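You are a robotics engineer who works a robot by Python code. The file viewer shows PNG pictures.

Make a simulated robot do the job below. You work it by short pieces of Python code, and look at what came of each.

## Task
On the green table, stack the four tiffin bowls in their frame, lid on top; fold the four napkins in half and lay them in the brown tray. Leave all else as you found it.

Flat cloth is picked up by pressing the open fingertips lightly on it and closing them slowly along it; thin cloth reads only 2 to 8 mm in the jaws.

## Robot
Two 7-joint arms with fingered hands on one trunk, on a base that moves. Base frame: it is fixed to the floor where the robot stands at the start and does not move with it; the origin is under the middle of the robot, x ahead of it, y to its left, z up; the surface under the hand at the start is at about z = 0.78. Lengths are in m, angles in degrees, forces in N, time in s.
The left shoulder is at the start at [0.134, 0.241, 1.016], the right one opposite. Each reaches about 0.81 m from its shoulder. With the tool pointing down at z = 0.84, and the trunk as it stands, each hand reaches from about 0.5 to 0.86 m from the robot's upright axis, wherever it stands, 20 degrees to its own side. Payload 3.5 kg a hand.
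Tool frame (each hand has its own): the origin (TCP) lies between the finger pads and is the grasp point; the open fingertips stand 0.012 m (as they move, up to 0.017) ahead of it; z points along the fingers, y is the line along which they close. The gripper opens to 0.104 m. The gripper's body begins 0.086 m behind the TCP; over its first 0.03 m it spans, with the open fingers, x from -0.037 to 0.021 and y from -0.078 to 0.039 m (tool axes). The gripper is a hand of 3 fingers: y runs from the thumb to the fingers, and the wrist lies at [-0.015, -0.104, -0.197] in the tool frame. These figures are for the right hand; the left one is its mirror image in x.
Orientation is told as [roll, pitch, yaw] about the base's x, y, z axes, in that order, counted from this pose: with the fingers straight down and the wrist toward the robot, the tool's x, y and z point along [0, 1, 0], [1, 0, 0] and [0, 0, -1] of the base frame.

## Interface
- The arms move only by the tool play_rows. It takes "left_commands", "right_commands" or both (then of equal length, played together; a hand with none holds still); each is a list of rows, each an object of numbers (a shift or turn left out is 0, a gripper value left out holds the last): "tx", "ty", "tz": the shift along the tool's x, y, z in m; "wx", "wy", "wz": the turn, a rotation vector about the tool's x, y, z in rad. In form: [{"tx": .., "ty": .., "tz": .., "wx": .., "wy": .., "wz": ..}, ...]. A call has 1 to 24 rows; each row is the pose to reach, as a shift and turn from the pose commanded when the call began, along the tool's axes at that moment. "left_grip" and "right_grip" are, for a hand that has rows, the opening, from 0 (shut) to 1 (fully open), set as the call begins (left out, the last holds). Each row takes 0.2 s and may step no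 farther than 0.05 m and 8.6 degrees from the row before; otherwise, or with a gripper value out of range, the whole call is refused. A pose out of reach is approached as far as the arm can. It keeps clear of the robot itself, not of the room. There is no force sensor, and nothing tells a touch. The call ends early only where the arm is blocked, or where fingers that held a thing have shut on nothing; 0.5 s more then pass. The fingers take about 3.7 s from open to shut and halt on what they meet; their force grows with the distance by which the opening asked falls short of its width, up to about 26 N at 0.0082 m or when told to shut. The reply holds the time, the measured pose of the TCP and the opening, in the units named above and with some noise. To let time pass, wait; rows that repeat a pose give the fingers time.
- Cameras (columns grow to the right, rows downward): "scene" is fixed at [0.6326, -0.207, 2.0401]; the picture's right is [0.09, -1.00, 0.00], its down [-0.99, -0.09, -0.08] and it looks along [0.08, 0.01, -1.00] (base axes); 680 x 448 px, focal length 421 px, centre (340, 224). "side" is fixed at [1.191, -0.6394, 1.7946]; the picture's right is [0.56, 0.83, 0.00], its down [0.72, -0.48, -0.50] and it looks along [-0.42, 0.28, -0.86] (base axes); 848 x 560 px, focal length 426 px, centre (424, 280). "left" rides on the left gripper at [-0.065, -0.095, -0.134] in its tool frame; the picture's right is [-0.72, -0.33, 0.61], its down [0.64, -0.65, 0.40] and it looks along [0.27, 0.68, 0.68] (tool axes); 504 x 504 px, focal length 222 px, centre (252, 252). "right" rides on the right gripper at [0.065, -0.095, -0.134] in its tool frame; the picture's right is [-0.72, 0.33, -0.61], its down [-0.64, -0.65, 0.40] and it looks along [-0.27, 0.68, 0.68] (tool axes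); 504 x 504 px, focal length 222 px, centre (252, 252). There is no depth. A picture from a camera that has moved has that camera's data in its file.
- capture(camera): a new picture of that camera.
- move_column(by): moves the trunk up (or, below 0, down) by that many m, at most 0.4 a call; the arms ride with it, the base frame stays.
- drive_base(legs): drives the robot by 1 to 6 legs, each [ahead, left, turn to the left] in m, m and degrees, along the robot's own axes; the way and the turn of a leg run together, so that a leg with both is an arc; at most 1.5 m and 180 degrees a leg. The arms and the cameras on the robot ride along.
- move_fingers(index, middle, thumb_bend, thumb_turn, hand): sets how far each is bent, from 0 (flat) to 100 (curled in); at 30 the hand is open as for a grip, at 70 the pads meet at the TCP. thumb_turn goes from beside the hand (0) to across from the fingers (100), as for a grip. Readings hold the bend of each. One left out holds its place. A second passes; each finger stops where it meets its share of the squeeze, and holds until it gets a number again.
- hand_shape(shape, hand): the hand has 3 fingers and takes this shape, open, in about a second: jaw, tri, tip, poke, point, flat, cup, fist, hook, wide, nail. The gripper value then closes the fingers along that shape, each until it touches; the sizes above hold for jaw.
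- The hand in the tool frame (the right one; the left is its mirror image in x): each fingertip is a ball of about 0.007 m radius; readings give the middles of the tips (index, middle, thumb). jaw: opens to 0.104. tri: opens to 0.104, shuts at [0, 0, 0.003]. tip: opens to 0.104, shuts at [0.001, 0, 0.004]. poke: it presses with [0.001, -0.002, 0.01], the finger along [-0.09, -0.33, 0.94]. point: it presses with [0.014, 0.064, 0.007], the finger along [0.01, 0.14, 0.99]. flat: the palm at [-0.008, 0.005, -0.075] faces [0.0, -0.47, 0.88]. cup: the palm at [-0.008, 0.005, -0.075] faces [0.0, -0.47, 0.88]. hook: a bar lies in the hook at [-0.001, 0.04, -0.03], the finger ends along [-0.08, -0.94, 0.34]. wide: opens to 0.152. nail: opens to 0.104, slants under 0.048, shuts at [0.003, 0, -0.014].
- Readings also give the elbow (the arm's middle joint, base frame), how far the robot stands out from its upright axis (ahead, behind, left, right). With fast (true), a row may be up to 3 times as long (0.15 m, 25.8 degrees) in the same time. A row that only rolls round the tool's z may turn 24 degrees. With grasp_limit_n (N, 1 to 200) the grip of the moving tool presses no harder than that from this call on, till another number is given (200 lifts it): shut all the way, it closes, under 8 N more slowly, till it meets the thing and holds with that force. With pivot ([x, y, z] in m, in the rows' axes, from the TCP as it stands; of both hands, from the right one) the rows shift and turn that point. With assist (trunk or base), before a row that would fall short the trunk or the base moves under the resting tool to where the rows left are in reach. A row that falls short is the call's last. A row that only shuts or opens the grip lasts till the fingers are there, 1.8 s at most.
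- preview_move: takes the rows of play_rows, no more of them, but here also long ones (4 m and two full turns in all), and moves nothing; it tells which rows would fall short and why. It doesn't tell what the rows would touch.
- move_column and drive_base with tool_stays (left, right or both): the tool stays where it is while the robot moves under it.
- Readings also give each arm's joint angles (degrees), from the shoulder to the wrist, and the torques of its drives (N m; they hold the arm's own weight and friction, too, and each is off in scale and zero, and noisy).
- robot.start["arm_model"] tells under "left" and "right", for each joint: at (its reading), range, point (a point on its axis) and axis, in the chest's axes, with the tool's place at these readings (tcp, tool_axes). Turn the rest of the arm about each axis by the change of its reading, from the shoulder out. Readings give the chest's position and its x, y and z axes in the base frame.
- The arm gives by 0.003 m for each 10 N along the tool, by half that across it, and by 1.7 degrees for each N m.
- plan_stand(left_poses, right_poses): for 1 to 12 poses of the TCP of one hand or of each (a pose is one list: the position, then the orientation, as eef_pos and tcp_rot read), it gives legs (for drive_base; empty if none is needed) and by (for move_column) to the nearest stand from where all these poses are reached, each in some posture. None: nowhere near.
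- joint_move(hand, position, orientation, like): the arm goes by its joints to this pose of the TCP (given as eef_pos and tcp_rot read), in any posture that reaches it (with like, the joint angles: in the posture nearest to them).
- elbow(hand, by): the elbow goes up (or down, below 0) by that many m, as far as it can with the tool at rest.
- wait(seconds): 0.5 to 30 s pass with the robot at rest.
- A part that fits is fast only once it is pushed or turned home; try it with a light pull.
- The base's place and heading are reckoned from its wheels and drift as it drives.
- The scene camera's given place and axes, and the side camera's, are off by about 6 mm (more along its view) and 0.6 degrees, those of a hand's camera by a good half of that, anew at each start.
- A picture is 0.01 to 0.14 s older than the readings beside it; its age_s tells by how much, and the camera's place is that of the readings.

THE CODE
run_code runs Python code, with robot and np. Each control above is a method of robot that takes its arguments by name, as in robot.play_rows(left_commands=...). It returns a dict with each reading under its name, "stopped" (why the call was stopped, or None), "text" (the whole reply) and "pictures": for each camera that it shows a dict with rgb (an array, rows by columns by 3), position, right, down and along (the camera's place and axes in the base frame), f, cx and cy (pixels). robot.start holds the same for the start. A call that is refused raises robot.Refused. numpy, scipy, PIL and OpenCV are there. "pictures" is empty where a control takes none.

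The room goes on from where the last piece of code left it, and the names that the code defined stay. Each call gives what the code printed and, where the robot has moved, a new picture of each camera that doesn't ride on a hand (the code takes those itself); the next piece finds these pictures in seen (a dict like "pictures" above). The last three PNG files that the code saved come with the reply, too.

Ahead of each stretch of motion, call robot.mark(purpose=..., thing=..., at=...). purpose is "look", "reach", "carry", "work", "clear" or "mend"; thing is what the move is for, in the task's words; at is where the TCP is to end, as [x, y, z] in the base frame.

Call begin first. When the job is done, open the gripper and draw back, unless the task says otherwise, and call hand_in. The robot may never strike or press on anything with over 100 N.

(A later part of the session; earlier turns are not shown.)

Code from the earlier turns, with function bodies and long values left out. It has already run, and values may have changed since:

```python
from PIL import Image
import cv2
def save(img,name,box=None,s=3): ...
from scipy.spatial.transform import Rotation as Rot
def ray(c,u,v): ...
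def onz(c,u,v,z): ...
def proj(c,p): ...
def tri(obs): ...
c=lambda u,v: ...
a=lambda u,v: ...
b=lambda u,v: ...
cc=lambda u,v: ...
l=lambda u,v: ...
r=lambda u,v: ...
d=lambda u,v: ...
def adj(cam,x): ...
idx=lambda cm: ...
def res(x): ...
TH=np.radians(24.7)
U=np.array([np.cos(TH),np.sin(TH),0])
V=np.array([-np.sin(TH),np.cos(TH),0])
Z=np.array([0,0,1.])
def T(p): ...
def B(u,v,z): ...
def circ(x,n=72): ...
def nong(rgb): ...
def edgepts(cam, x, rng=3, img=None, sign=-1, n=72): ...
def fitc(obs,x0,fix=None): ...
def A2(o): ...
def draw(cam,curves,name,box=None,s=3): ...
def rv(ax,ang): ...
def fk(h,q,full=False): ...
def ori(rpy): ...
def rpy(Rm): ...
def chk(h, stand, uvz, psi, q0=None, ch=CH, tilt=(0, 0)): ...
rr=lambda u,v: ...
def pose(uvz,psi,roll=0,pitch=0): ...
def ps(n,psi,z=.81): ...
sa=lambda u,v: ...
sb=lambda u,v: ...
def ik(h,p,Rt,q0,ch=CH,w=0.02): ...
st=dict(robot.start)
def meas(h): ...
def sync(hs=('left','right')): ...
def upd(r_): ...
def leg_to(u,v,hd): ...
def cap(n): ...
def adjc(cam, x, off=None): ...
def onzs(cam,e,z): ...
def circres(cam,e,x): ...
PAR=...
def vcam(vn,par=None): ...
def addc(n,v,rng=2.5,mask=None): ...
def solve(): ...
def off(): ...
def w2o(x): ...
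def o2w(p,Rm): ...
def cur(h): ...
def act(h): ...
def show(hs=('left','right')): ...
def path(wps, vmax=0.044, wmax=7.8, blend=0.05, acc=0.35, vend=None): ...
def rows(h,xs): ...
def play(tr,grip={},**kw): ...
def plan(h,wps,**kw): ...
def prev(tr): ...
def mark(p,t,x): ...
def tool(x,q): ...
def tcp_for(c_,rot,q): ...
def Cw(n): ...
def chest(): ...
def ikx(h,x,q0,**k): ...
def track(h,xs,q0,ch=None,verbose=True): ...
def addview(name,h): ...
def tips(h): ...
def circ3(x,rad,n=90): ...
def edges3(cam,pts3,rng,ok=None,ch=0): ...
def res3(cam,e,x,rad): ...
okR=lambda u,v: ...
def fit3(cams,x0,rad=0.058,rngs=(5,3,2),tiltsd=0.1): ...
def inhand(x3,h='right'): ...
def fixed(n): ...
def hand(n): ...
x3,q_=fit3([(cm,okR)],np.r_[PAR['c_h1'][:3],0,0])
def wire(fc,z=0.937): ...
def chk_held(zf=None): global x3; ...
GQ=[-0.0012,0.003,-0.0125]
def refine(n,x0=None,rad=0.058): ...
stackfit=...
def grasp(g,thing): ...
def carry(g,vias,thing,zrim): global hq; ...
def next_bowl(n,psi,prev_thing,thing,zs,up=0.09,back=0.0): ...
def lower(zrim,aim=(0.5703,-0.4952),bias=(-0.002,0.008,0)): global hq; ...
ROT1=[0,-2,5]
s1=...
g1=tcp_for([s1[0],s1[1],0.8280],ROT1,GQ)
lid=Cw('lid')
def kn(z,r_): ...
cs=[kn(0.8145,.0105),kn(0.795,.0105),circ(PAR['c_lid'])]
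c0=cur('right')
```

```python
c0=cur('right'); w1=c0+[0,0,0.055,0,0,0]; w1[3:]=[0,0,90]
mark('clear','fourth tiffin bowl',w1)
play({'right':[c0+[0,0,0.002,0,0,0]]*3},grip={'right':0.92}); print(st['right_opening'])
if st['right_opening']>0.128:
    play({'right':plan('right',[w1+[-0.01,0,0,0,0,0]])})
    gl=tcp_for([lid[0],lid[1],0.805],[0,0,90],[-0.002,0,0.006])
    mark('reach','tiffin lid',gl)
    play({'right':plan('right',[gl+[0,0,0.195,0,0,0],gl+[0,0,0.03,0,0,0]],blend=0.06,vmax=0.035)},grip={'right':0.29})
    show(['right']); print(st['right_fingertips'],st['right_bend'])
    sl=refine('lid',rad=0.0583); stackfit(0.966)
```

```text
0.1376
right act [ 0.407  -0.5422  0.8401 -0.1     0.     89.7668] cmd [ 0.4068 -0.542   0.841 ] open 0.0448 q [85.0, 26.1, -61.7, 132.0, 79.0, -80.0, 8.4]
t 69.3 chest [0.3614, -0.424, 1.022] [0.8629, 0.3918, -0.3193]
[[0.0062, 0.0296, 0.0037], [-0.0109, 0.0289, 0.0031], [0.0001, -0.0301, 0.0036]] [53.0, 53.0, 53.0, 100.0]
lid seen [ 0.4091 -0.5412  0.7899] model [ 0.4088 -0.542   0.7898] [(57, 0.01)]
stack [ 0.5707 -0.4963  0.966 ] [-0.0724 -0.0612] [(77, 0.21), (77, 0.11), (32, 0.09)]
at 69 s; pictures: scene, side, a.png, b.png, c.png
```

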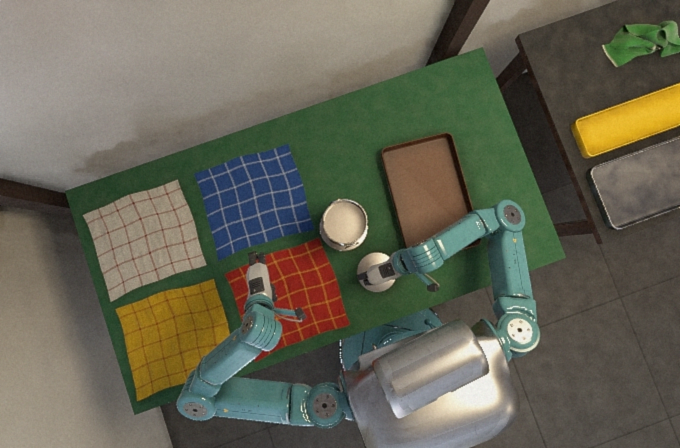

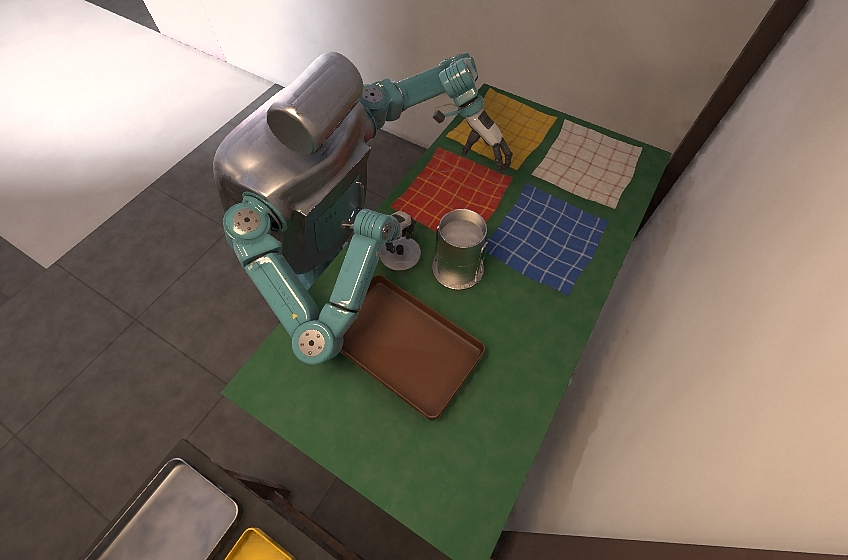

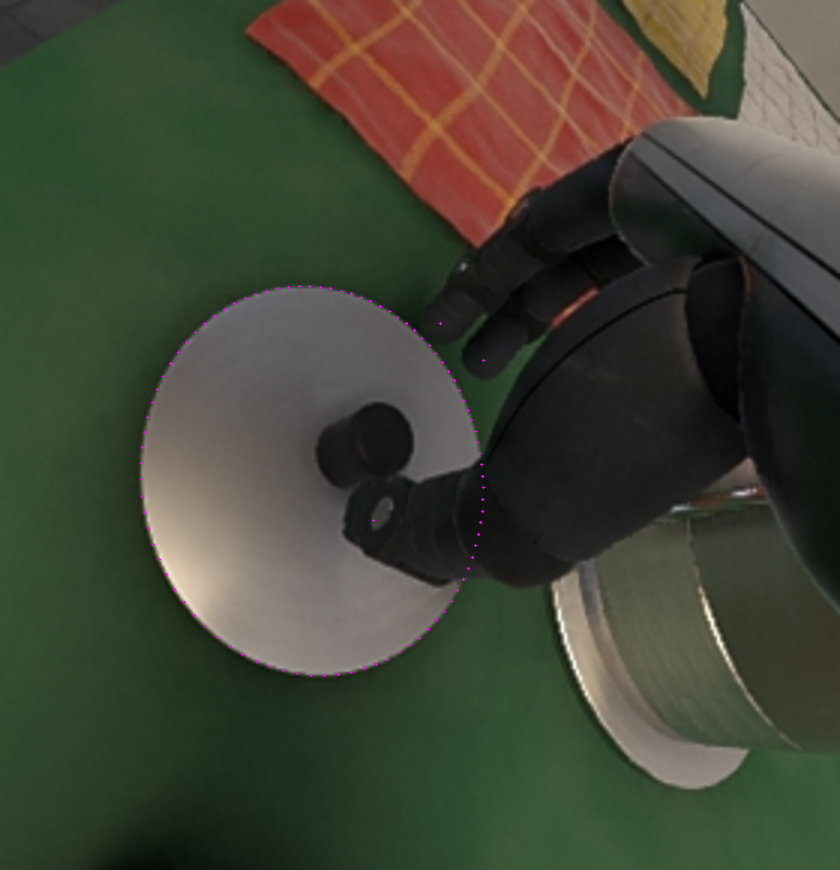

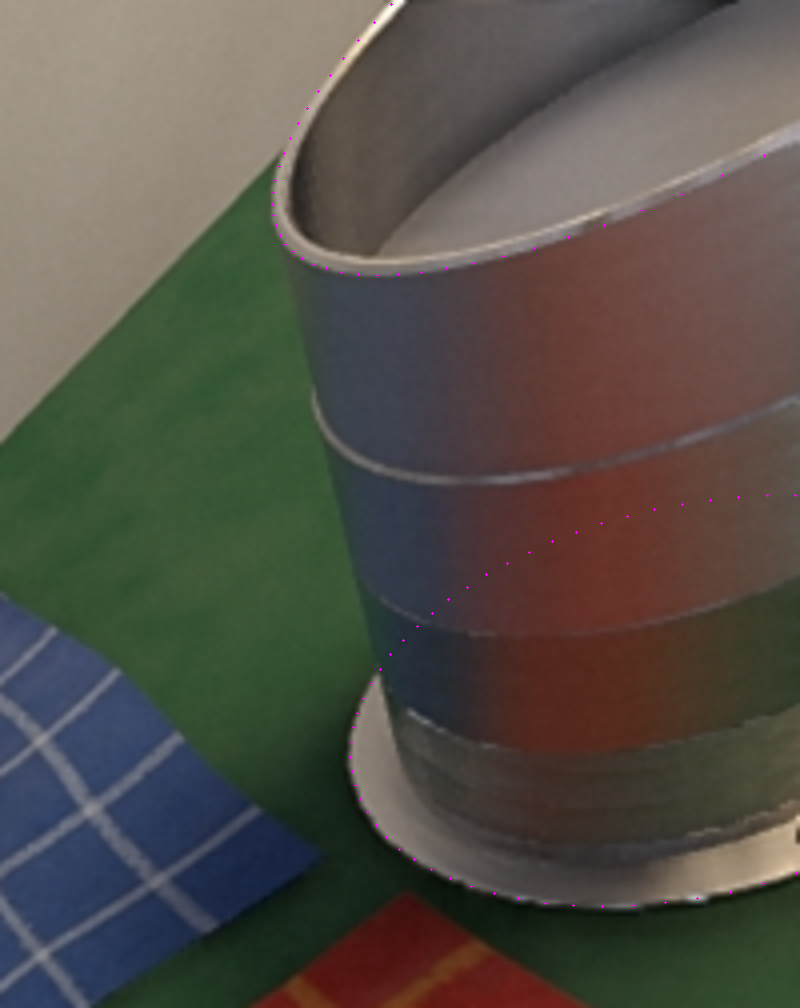

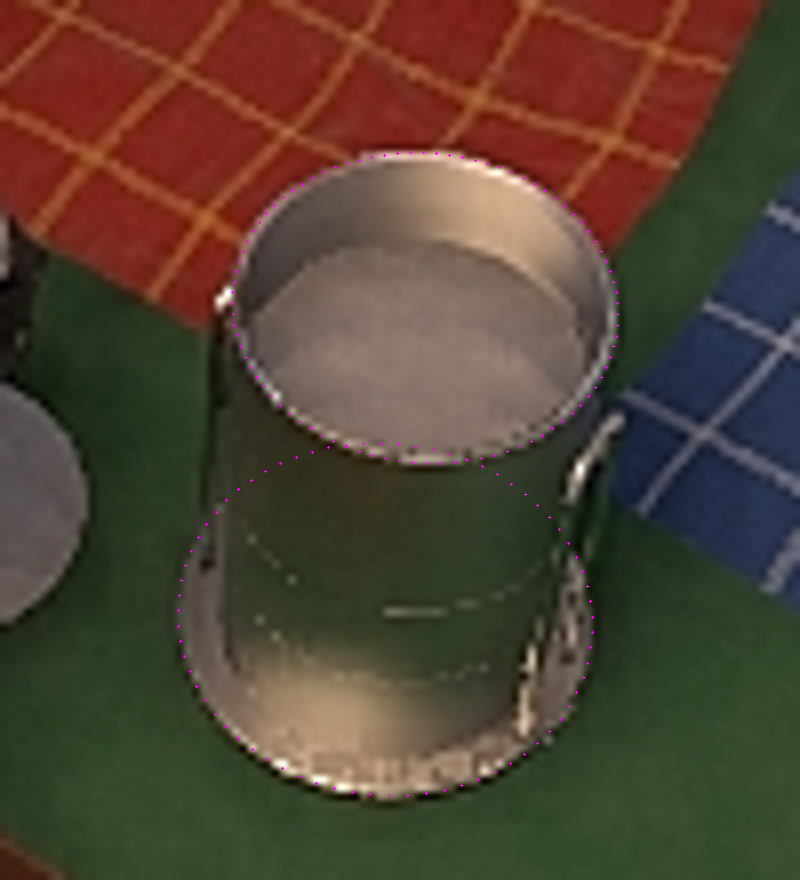

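```python
gl=tcp_for([sl[0],sl[1]+0.0003,0.807],[0,0,90],[-0.002,0,0.0035])
play({'right':plan('right',[gl],acc=0.25)})
play({'right':[gl]},grip={'right':0},grasp_limit_n=14)
show(['right']); print(st['right_fingertips'],st['right_bend'])
HM2=np.zeros((504,504),np.uint8)
cv2.fillPoly(HM2,[np.array([[205,315],[225,300],[230,265],[270,215],[320,195],[504,240],[504,504],[430,504],[430,405],[345,335],[280,365],[235,365],[205,345]])],1)
okL=lambda u,v:HM2[int(v),int(u)]==0
def chk_lid(q0):
    global x3
    cm=hand('right'); cL=hand('left')
    x3,q_=fit3([(cm,okL)],np.r_[B(*tool(act('right'),q0)),0,0],rad=0.0583,rngs=(8,5,3,2)); print('in hand',inhand(x3),q_,'tilt',np.degrees(x3[3:]),'edge',T(x3[:3]))
    cs=[circ3(x3,.0583)]
    draw(cm,cs,'a.png',(100,180,340,420),4); draw(cL,cs,'b.png',(304,0,504,252),4)
chk_lid([-0.002,0,0.0205])
```

```text
right act [ 0.4072 -0.5413  0.8101 -0.1    -0.1    89.7668] cmd [ 0.4071 -0.5409  0.8105] open 0.016 q [81.1, 27.3, -64.7, 132.0, 74.3, -77.7, 6.3]
t 72.7 chest [0.3614, -0.424, 1.022] [0.8629, 0.3918, -0.3193]
[[0.0063, 0.0141, 0.0035], [-0.011, 0.0154, 0.0044], [-0.0008, -0.0138, 0.0029]] [65.0, 64.0, 64.0, 100.0]
in hand (array([-0.0029,  0.0037,  0.0203]), array([-0.0052,  0.0072, -1.    ])) [(56, 0.1)] tilt [-0.3649  0.0519] edge [ 0.4101 -0.5376  0.7898]
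at 73 s; pictures: scene, side, a.png, b.png
```

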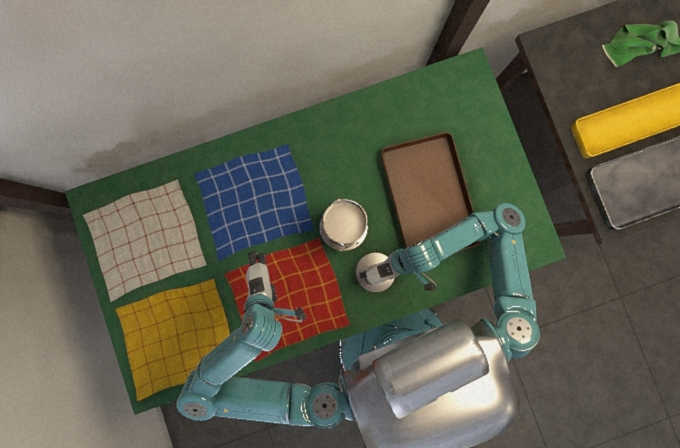

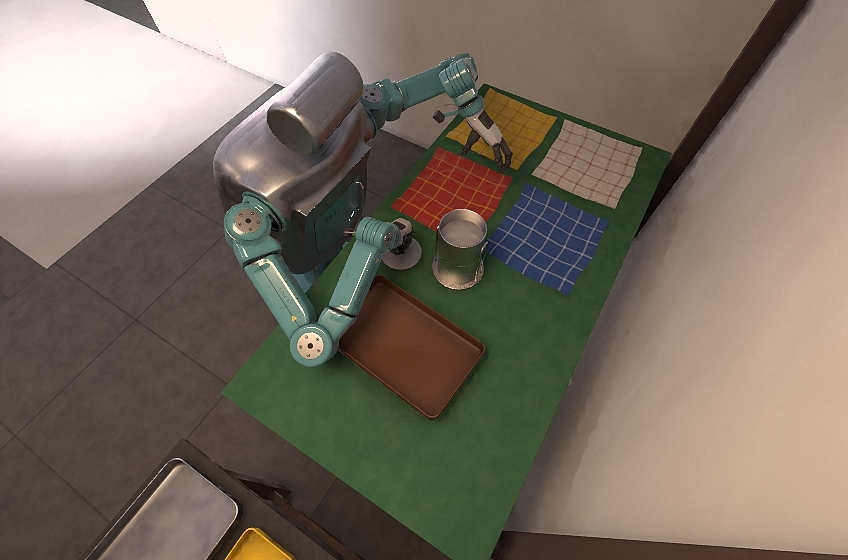

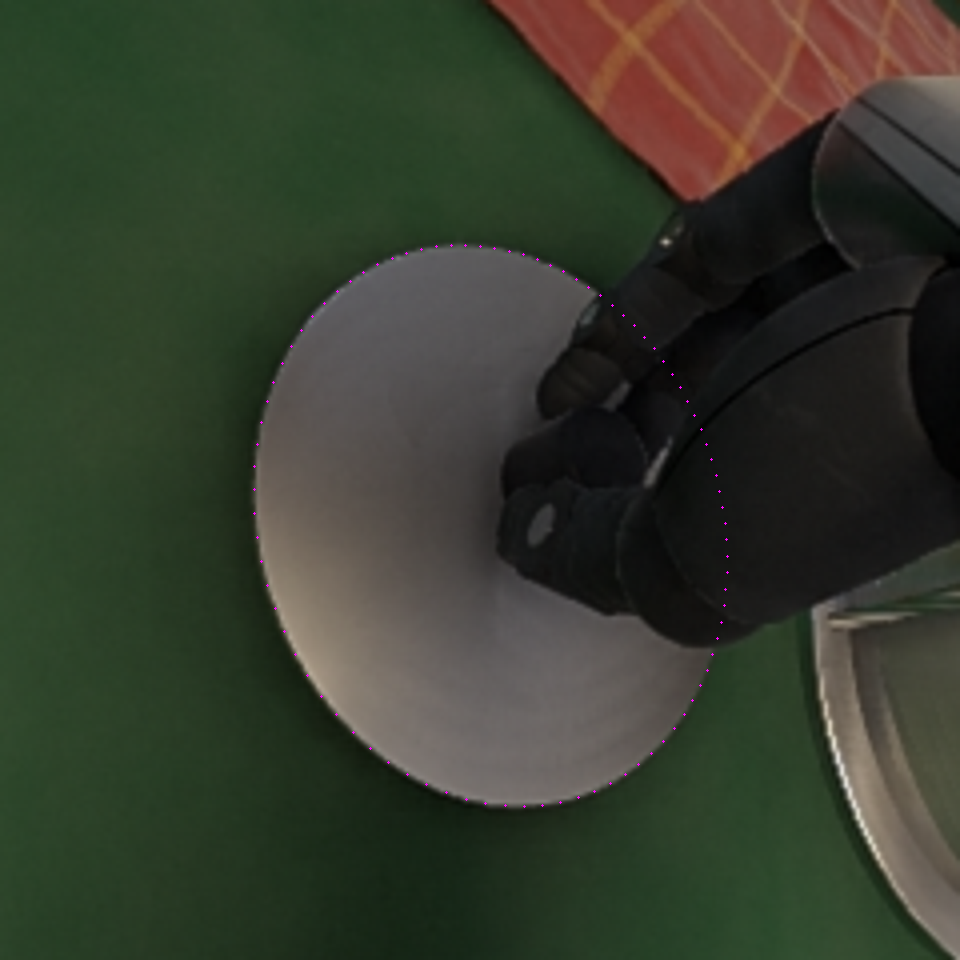

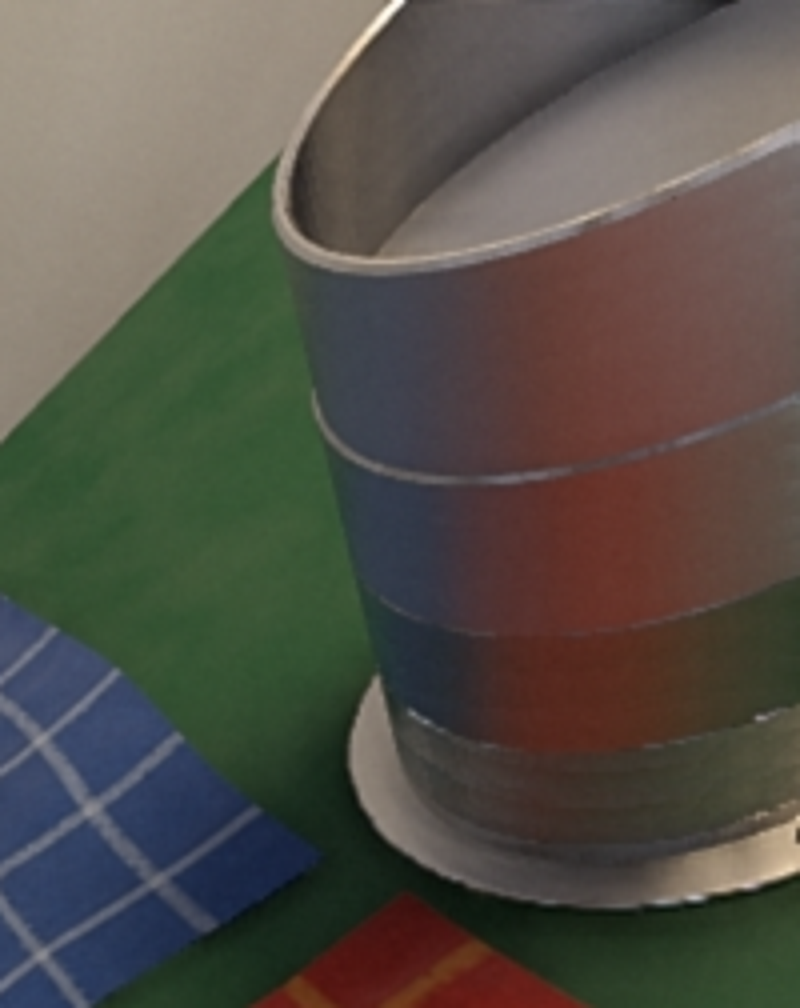

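```python
hq=inhand(x3)[0]; aim=(0.5705,-0.4957)
top=tcp_for([aim[0],aim[1],0.99],[0,0,90],hq)
tr=plan('right',[gl+[0,0,0.22,0,0,0],top+[-0.02,0,0.02,0,0,0],top],blend=[.06,.02],vmax=0.038)
r_=prev({'right':tr})
if 'every row' in r_['text']:
    mark('carry','tiffin lid',top-[0,0,0.02,0,0,0]); play({'right':tr}); show(['right']); print(st['right_bend']); chk_lid(hq)
```

```text
13 rows; every row is in reach
right fingertips at the last pose, as now bent (base frame): [[0.709, -0.196, 1.007], [0.725, -0.189, 1.006], [0.727, -0.22, 1.007]]
right act [ 0.5686 -0.4996  1.0098  0.      0.     89.7668] cmd [ 0.5676 -0.4994  1.0103] open 0.0141 q [112.0, 8.1, -55.9, 76.5, 98.0, -89.5, -18.1]
t 75.8 chest [0.3608, -0.4242, 1.0235] [0.8634, 0.392, -0.3176]
[66.0, 64.0, 66.0, 100.0]
in hand (array([-0.0027,  0.0039,  0.0204]), array([-0.0293,  0.0109, -0.9995])) [(53, 0.1)] tilt [-1.2643  1.2703] edge [ 0.5712 -0.4957  0.9894]
at 76 s; pictures: scene, side, a.png, b.png
```

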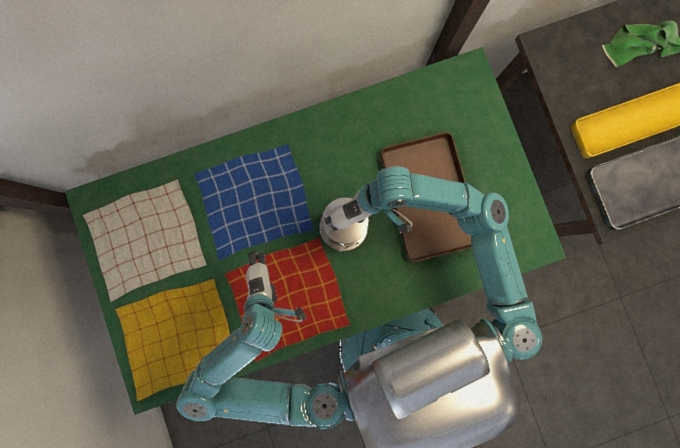

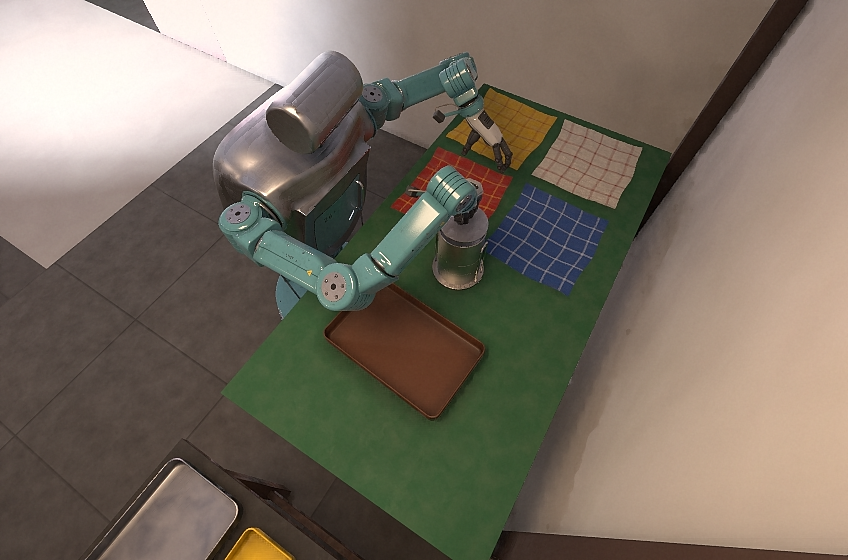

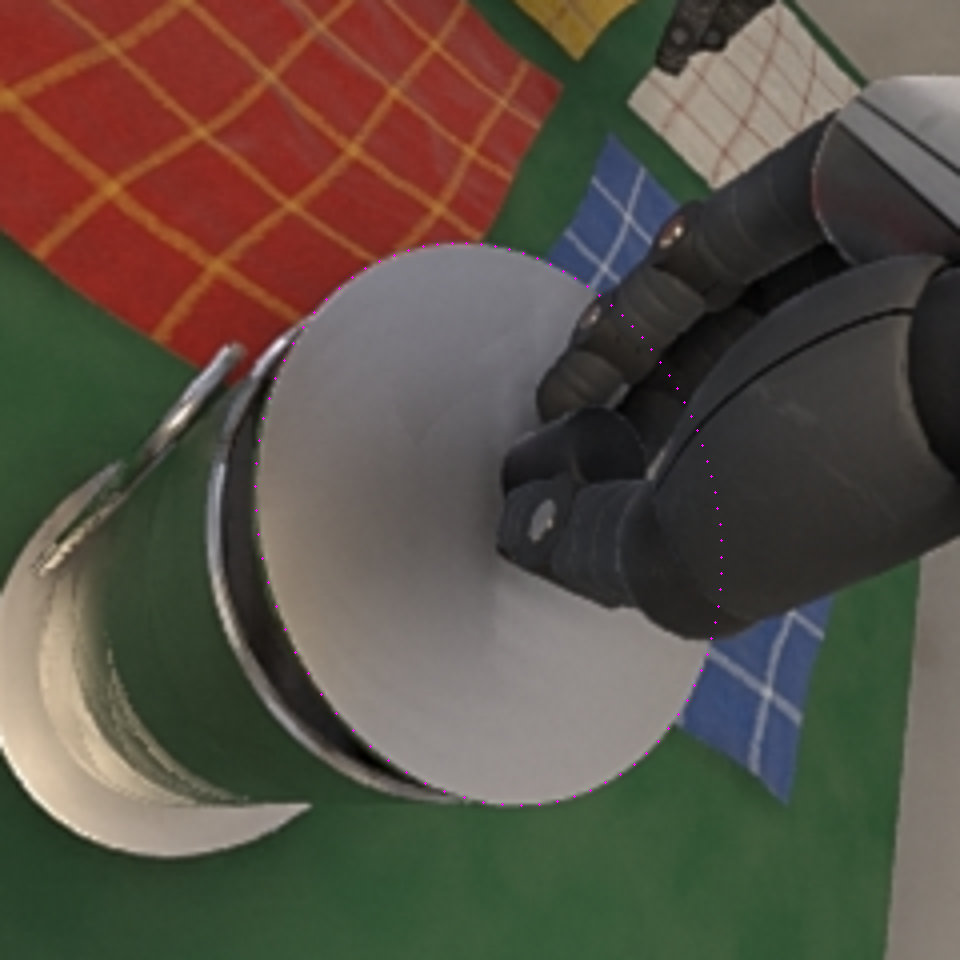

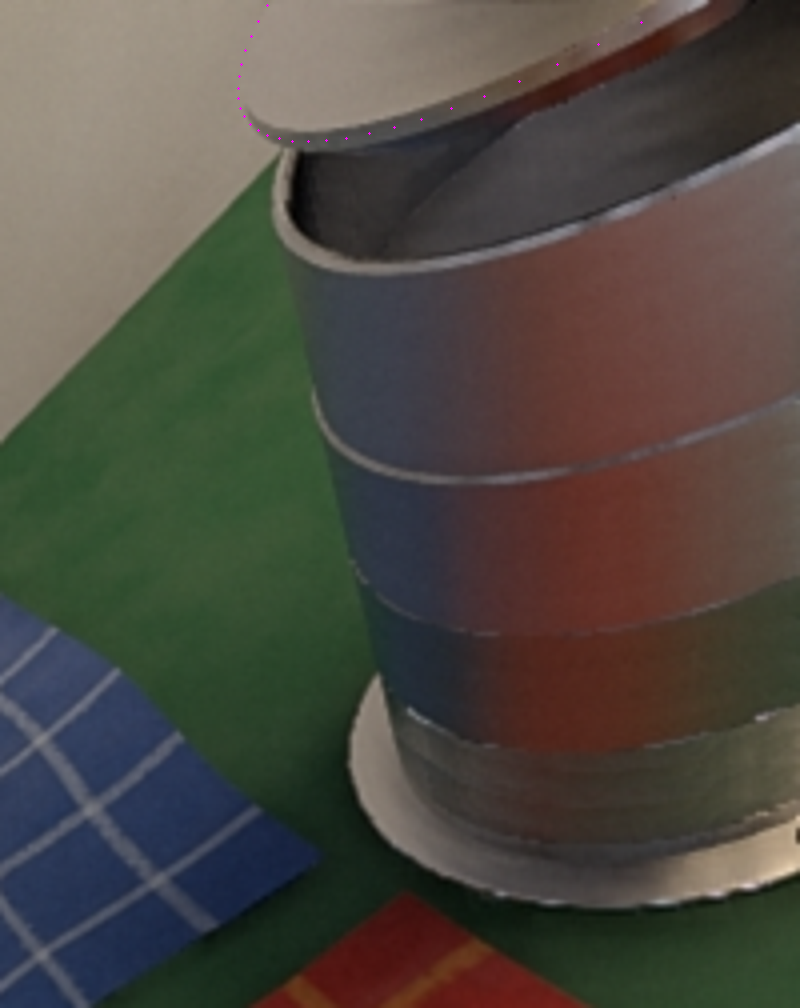

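```python
hq,nq=inhand(x3); nq=nq-np.array([-0.003,0.007,0]); nq/=np.linalg.norm(nq)
Rm=ori([0,0,90]); rot=rpy(Rot.from_rotvec(np.cross(Rm@nq,Z)).as_matrix()@Rm); print(rot)
a2=tcp_for([aim[0]-0.0004,aim[1]+0.0002,0.9655],rot,hq); a1=a2.copy(); a1[2]=cur('right')[2]-0.007
play({'right':plan('right',[a1,a2],vmax=0.006,blend=0.003)}); show(['right']); print(st['right_bend'],st['right_joint torques']); chk_lid(hq)
```

```text
[-1.5079 -0.2235 90.0029]
right act [ 0.567  -0.4997  0.9891 -1.4    -0.4    90.2668] cmd [ 0.5669 -0.4995  0.9858] open 0.0144 q [109.0, 9.7, -56.6, 80.9, 96.0, -87.3, -18.0]
t 77.5 chest [0.3603, -0.4245, 1.0237] [0.8636, 0.3921, -0.3168]
[66.0, 64.0, 66.0, 100.0] [7.6, -0.08, 4.14, 0.66, -0.32, -0.29, -0.03]
in hand (array([-0.0027,  0.0037,  0.0197]), array([-0.0259,  0.0094, -0.9996])) [(51, 0.1)] tilt [-0.1622  0.0149] edge [ 0.5701 -0.4959  0.9695]
at 77 s; pictures: scene, side, a.png, b.png
```

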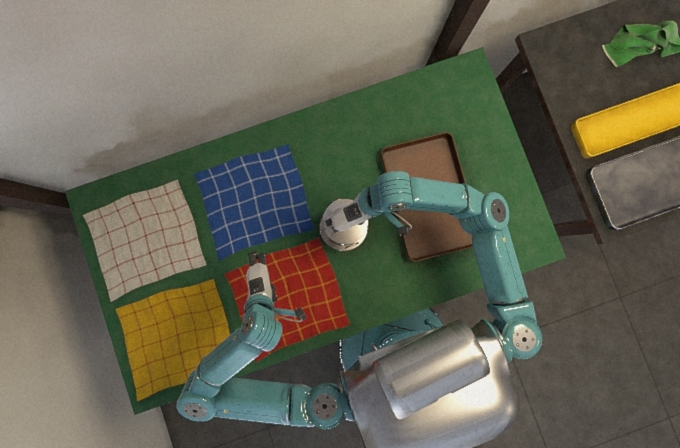

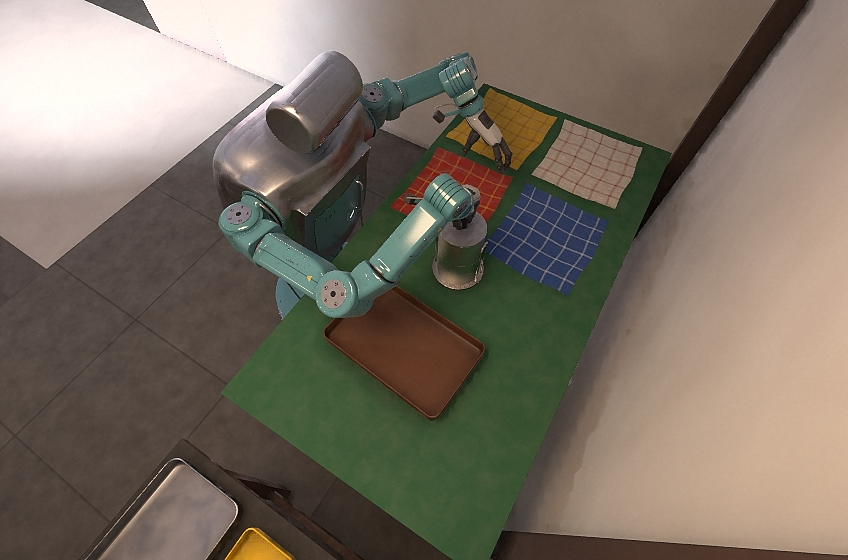

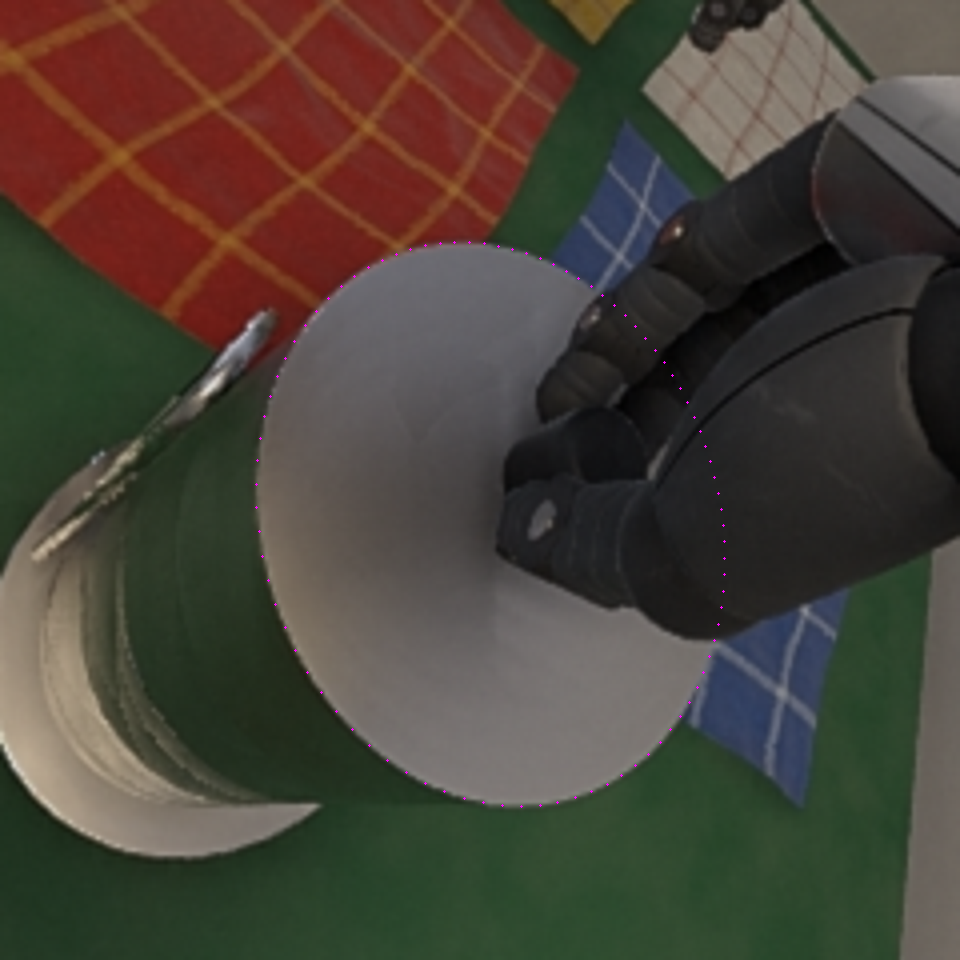

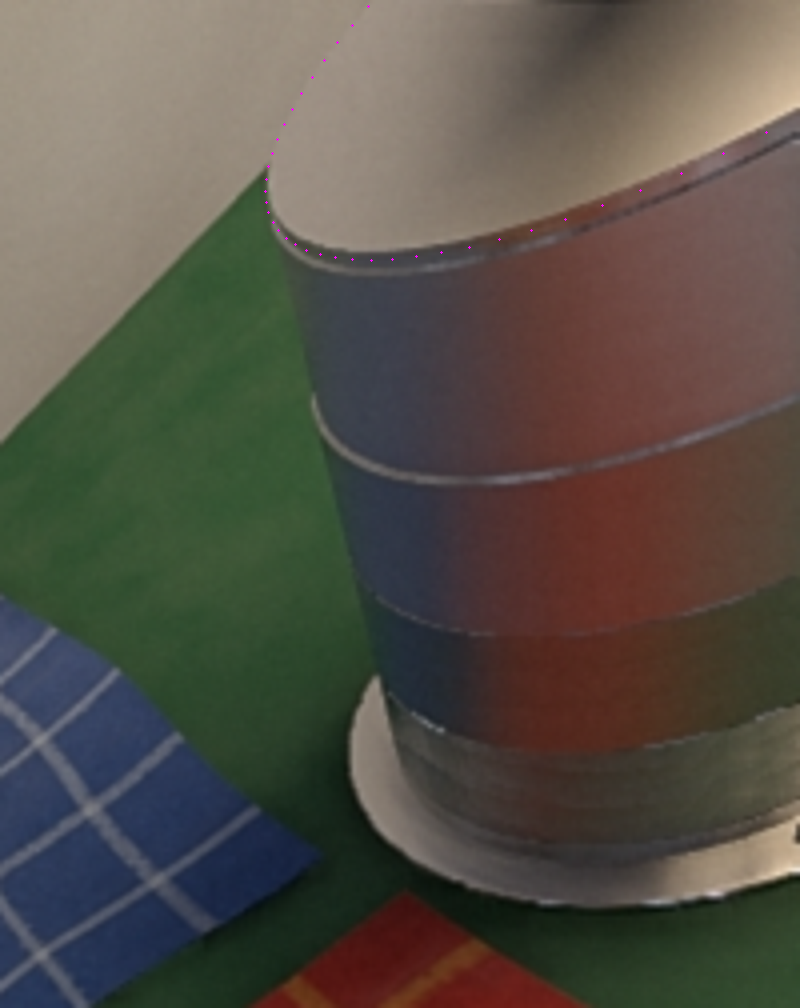

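```python
def topview(cam,z,u0,u1,v0,v1,ppm=2000):
    uu=np.arange(u1,u0,-1/ppm); vv=np.arange(v1,v0,-1/ppm); UU,VV=np.meshgrid(uu,vv,indexing='ij')
    pw=UU[...,None]*U+VV[...,None]*V+z*Z; q=proj(cam,pw).astype(np.float32)
    return cv2.remap(cam['rgb'],q[...,0]-.5,q[...,1]-.5,cv2.INTER_CUBIC)
def grid(im,u0,u1,v0,v1,ppm=2000,step=0.05):
    im=im.copy()
    for u in np.arange(np.ceil(u0/step)*step,u1,step):
        y=int((u1-u)*ppm); im[y:y+1,::4]=255; cv2.putText(im,'%.2f'%u,(2,y-2),0,0.4,(255,255,0),1)
    for v in np.arange(np.ceil(v0/step)*step,v1,step):
        x=int((v1-v)*ppm); im[::4,x:x+1]=255; cv2.putText(im,'%.2f'%v,(x+2,12),0,0.4,(255,255,0),1)
    return im
bx=(0.35,0.78,-0.93,-0.6)
Image.fromarray(np.hstack([grid(topview(vcam(k),0.814,*bx),*bx) for k in('S','D')])).save('a.png')
bx=(0.25,0.9,-0.46,0.28)
Image.fromarray(grid(topview(vcam('D'),0.783,*bx,ppm=1600),*bx,ppm=1600)).save('b.png')
for k in PAR:
    if k[:2]=='p_': print(k,T(PAR[k]))
```

```text
p_white_fr [ 0.8765 -0.0687  0.7841]
p_blue_nl [ 0.6004 -0.1095  0.7826]
p_tab_fr [ 0.9512 -1.0966  0.7809]
p_yel_fr [ 0.5536 -0.0778  0.7843]
p_red_fl [ 0.5559 -0.1133  0.7847]
p_white_nl [0.5913 0.2299 0.7841]
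p_red_nl [ 0.2828 -0.1177  0.7828]
p_tab_fl [0.9555 0.2601 0.7812]
p_tab_nr [ 0.2581 -1.0925  0.781 ]
p_white_nr [ 0.6011 -0.0704  0.7837]
p_yel_fl [0.5669 0.2242 0.7842]
p_yel_nr [ 0.2802 -0.0609  0.7833]
p_tab_nl [0.2615 0.2603 0.7811]
p_white_fl [0.8695 0.2278 0.7833]
p_red_fr [ 0.5635 -0.4144  0.7819]
p_blue_fr [ 0.8671 -0.4204  0.7837]
p_yel_nl [0.2947 0.2423 0.7839]
p_red_nr [ 0.2917 -0.4152  0.7832]
p_blue_nr [ 0.5944 -0.4087  0.7823]
p_blue_fl [ 0.8743 -0.1229  0.7832]
at 77 s; pictures: a.png, b.png
```

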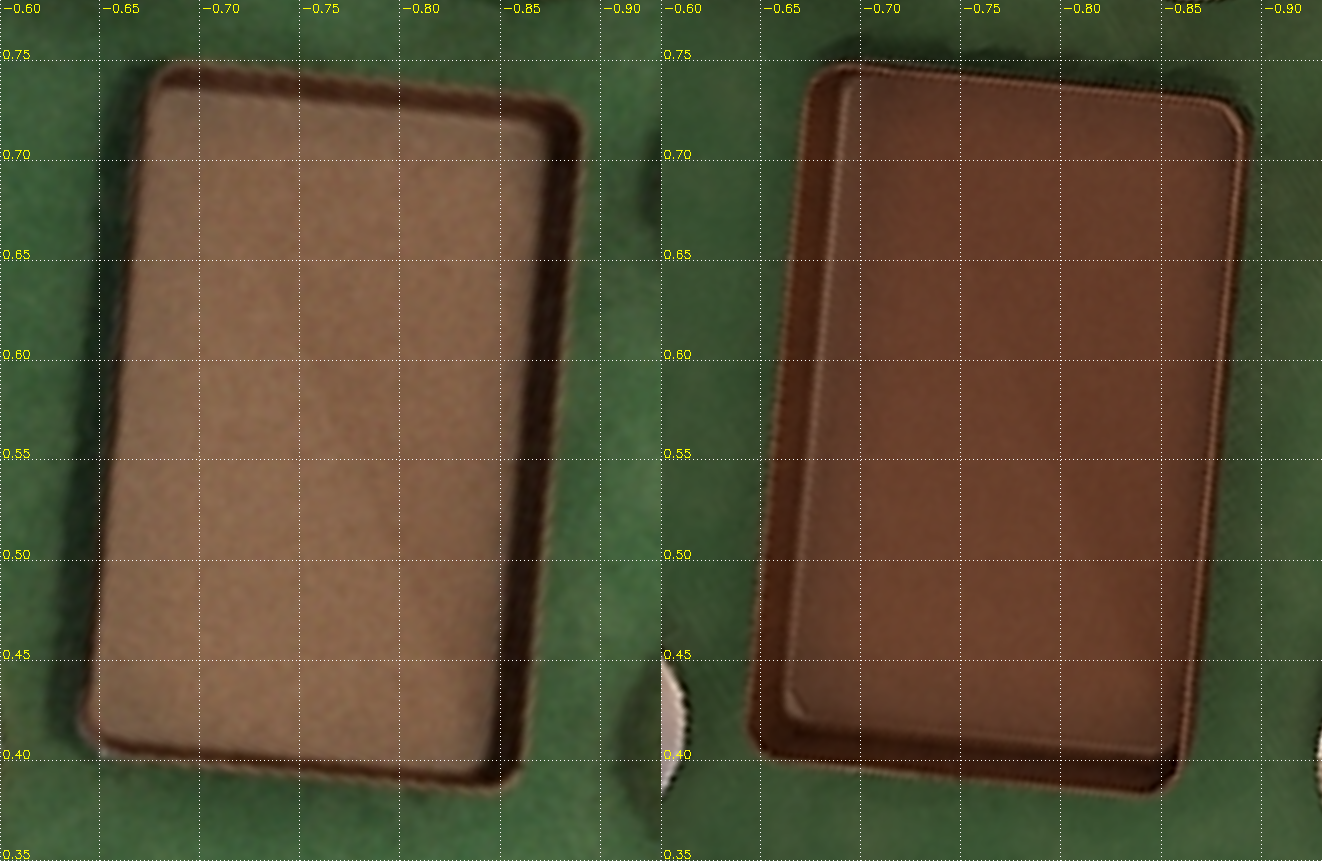

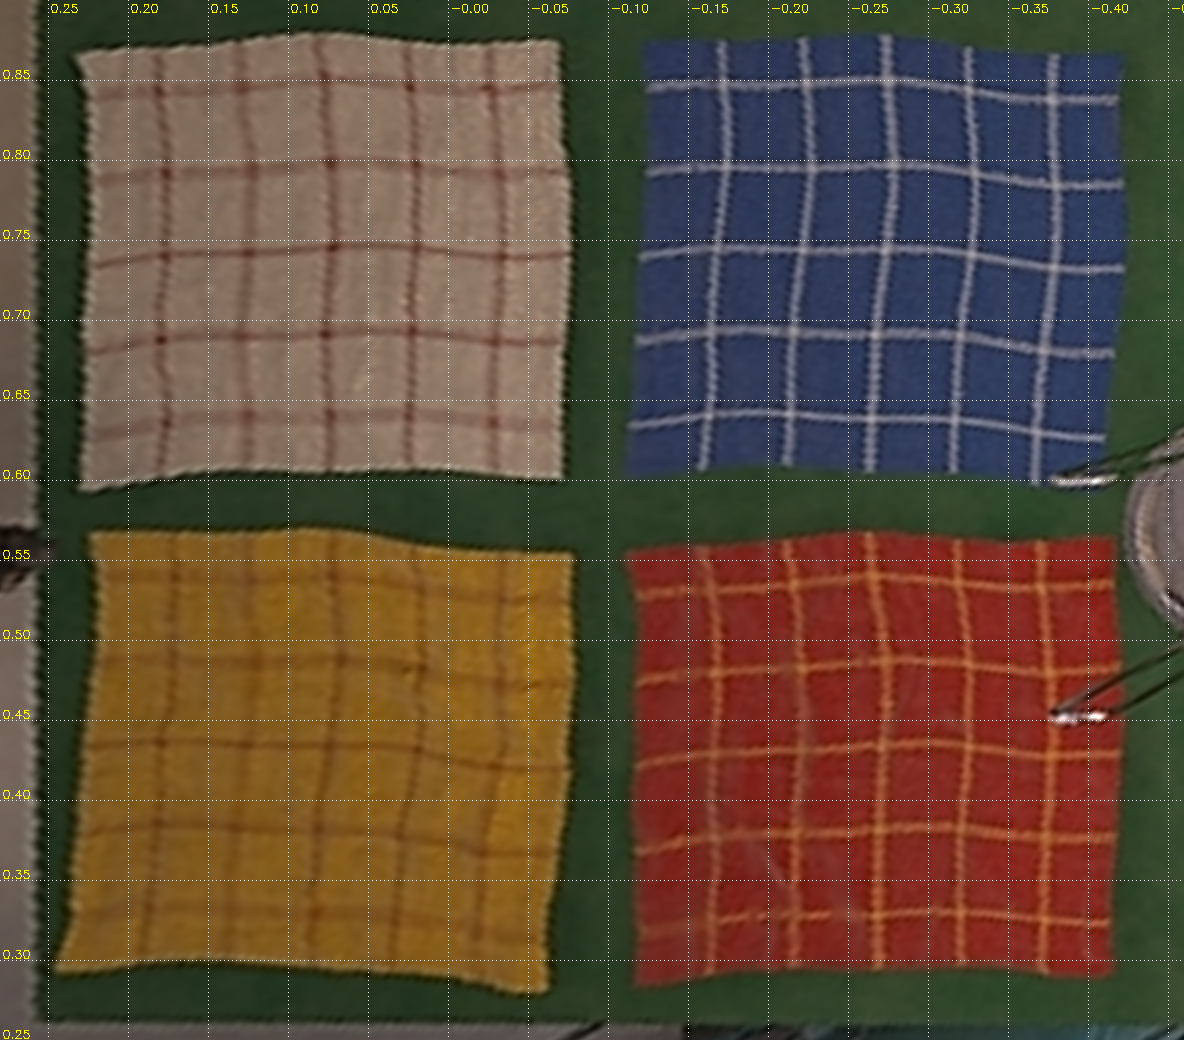

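```python
TC=np.array([0.566,-0.768]); TPSI=90-5.5
def chest_at(u,v,hd,h,pitch=None,cx=None):
    pt=np.radians(max(0,18.6-90.5*h) if pitch is None else pitch); Rz=rv(Z,np.radians(hd)+TH)
    cx=0.36*np.sin(pt) if cx is None else cx
    return B(u,v,0)+Rz@np.array([cx,0,1.0224+h]),Rz@rv([0,1,0],pt)
def pair(c_,psi,sep,pitch=0,dpsi=(0,0)):
    # centre (u,v,z), heading of closing axis psi; returns left,right poses
    l_=np.array([-np.sin(np.radians(psi)),np.cos(np.radians(psi)),0])
    return np.r_[np.array(c_)+l_*sep/2,0,pitch,psi+dpsi[0],np.array(c_)-l_*sep/2,0,pitch,psi+dpsi[1]]
def stackdist(h,q,ch):
    pos,Rm,ps_,ax=fk(h,q,True); Pw=[T(ch[0]+ch[1]@p) for p in (ps_[1],ps_[3],ps_[5],ps_[6],pos+Rm@[0,-0.02,-0.086],pos)]
    camp=T(ch[0]+ch[1]@(pos+Rm@[0.065*(1 if h=='right' else -1),-0.095,-0.134]))
    segs=[(Pw[0],Pw[1],.05),(Pw[1],Pw[2],.045),(Pw[2],Pw[3],.045),(Pw[3],Pw[4],.04),(Pw[4],Pw[5],.035),(camp,camp,.025)]; best=9
    for a_,b_,rad in segs:
        for t in np.linspace(0,1,10):
            p=a_+(b_-a_)*t; dr=np.hypot(p[0]-.57,p[1]+.495)
            best=min(best,np.hypot(max(0,dr-.063),max(0,p[2]-.975))-rad,np.hypot(max(0,dr-.012),max(0,p[2]-.997))-rad)
    return best,Pw[1]
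def ev(x12,ch,label=''):
    o=[]
    for i,h in enumerate(('left','right')):
        p,Rm=w2o(x12[6*i:6*i+6]); q0=[90,45,45,100,100,-85,0] if 0 else ([90,45,-40,100,80,-85,0])
        q,e,m=ik(h,p,Rm,q0,ch); sd,el=stackdist(h,q,ch); o.append('%s e%d m%d q%s sd%.2f el%s'%(h[0],e*1000,m,np.round(q).astype(int),sd,np.round(el,2)))
    print(label,' | '.join(o))
for h_ in(0.1,):
    for u in(-0.08,-0.03,0.03):
        ch=chest_at(u,-0.25,0,h_); ev(pair([0.425,-0.267,0.793],0,0.25),ch,'red u%.2f'%u); ev(pair([0.735,-0.27,0.793],0,0.25),ch,'blue u%.2f'%u)
    for stn in[(0.02,-0.8,0),(0.02,-0.9,20),(0.0,-1.0,35),(0.0,-1.1,50)]:
        ch=chest_at(*stn,h_)
        for pt in(0,30):
            ev(pair([TC[0],TC[1]+0.045,0.81],TPSI,0.25,pitch=pt),ch,'place%s p%d'%(stn,pt))
```

```text
red u-0.08 l e0 m29 q[ 81  37 -93 114  33 -78  86] sd0.29 el[0.24 0.15 1.03] | r e0 m28 q[ 80  39 -92 115  32 -77  84] sd0.09 el[ 0.24 -0.66  1.03]
blue u-0.08 l e62 m9 q[ 84  -5 -56  11  39 -40  22] sd0.22 el[ 0.29 -0.06  1.05] | r e59 m9 q[ 83  -4 -46  11  32 -41  19] sd-0.02 el[ 0.29 -0.45  1.05]
red u-0.03 l e0 m18 q[ 82  39 -99 125  30 -83  94] sd0.29 el[0.29 0.16 1.04] | r e0 m17 q[ 81  42 -97 126  30 -82  92] sd0.09 el[ 0.28 -0.67  1.04]
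blue u-0.03 l e20 m9 q[ 86  -5 -79  11  60 -42  24] sd0.22 el[ 0.34 -0.06  1.05] | r e16 m9 q[ 85  -3 -71  11  55 -42  21] sd-0.01 el[ 0.34 -0.45  1.05]
red u0.03 l e0 m7 q[  85   38 -107  136   27  -90  105] sd0.29 el[0.35 0.16 1.05] | r e0 m6 q[  83   42 -105  137   25  -89  102] sd0.09 el[ 0.34 -0.67  1.04]
blue u0.03 l e0 m34 q[ 79  12 -74  51  42 -58  45] sd0.22 el[0.39 0.03 1.02] | r e0 m36 q[ 76  14 -66  53  38 -60  41] sd-0.03 el[ 0.39 -0.54  1.01]
place(0.02, -0.8, 0) p0 l e0 m1 q[ 128  -14 -144  101  116  -68  171] sd0.14 el[ 0.36 -0.65  1.24] | r e48 m8 q[ 87 -14 -78  11 107 -59 -70] sd0.16 el[ 0.38 -0.94  1.06]
place(0.02, -0.8, 0) p30 l e0 m6 q[ 82  33 -87 114  72 -97 165] sd0.09 el[ 0.36 -0.42  1.04] | r e88 m1 q[ 91 -22 -90  12  90 -69 -52] sd0.15 el[ 0.37 -0.9   1.08]
place(0.02, -0.9, 20) p0 l e0 m13 q[ 105   -2 -118   91   81  -96  158] sd0.14 el[ 0.31 -0.58  1.14] | r e9 m9 q[ 86  -2 -67  11  97 -60 -63] sd0.16 el[ 0.44 -0.96  1.06]
place(0.02, -0.9, 20) p30 l e0 m28 q[  95   20 -101   97   80  -84  143] sd0.12 el[ 0.26 -0.47  1.09] | r e59 m9 q[ 90 -10 -76  11  77 -72 -44] sd0.15 el[ 0.42 -0.92  1.08]
place(0.0, -1.0, 35) p0 l e0 m15 q[  98   -8 -111   72   66  -94  132] sd0.14 el[ 0.21 -0.64  1.1 ] | r e12 m9 q[ 85   6 -49  11  79 -58 -57] sd0.16 el[ 0.45 -0.99  1.06]
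place(0.0, -1.0, 35) p30 l e0 m28 q[  95    5 -100   69   83  -81  114] sd0.12 el[ 0.17 -0.59  1.09] | r e69 m9 q[ 89  -1 -62  11  65 -72 -39] sd0.16 el[ 0.43 -0.96  1.08]
place(0.0, -1.1, 50) p0 l e0 m1 q[ 84 -22 -90  39  40 -88  99] sd0.14 el[ 0.14 -0.78  1.05] | r e11 m9 q[ 84  15 -45  11  76 -56 -52] sd0.16 el[ 0.47 -1.01  1.06]
place(0.0, -1.1, 50) p30 l e13 m1 q[ 90 -22 -90  18  77 -79  76] sd0.13 el[ 0.14 -0.77  1.07] | r e73 m9 q[ 89   9 -54  11  58 -72 -35] sd0.16 el[ 0.45 -0.98  1.08]
at 77 s; pictures: none, as the robot has not moved
```

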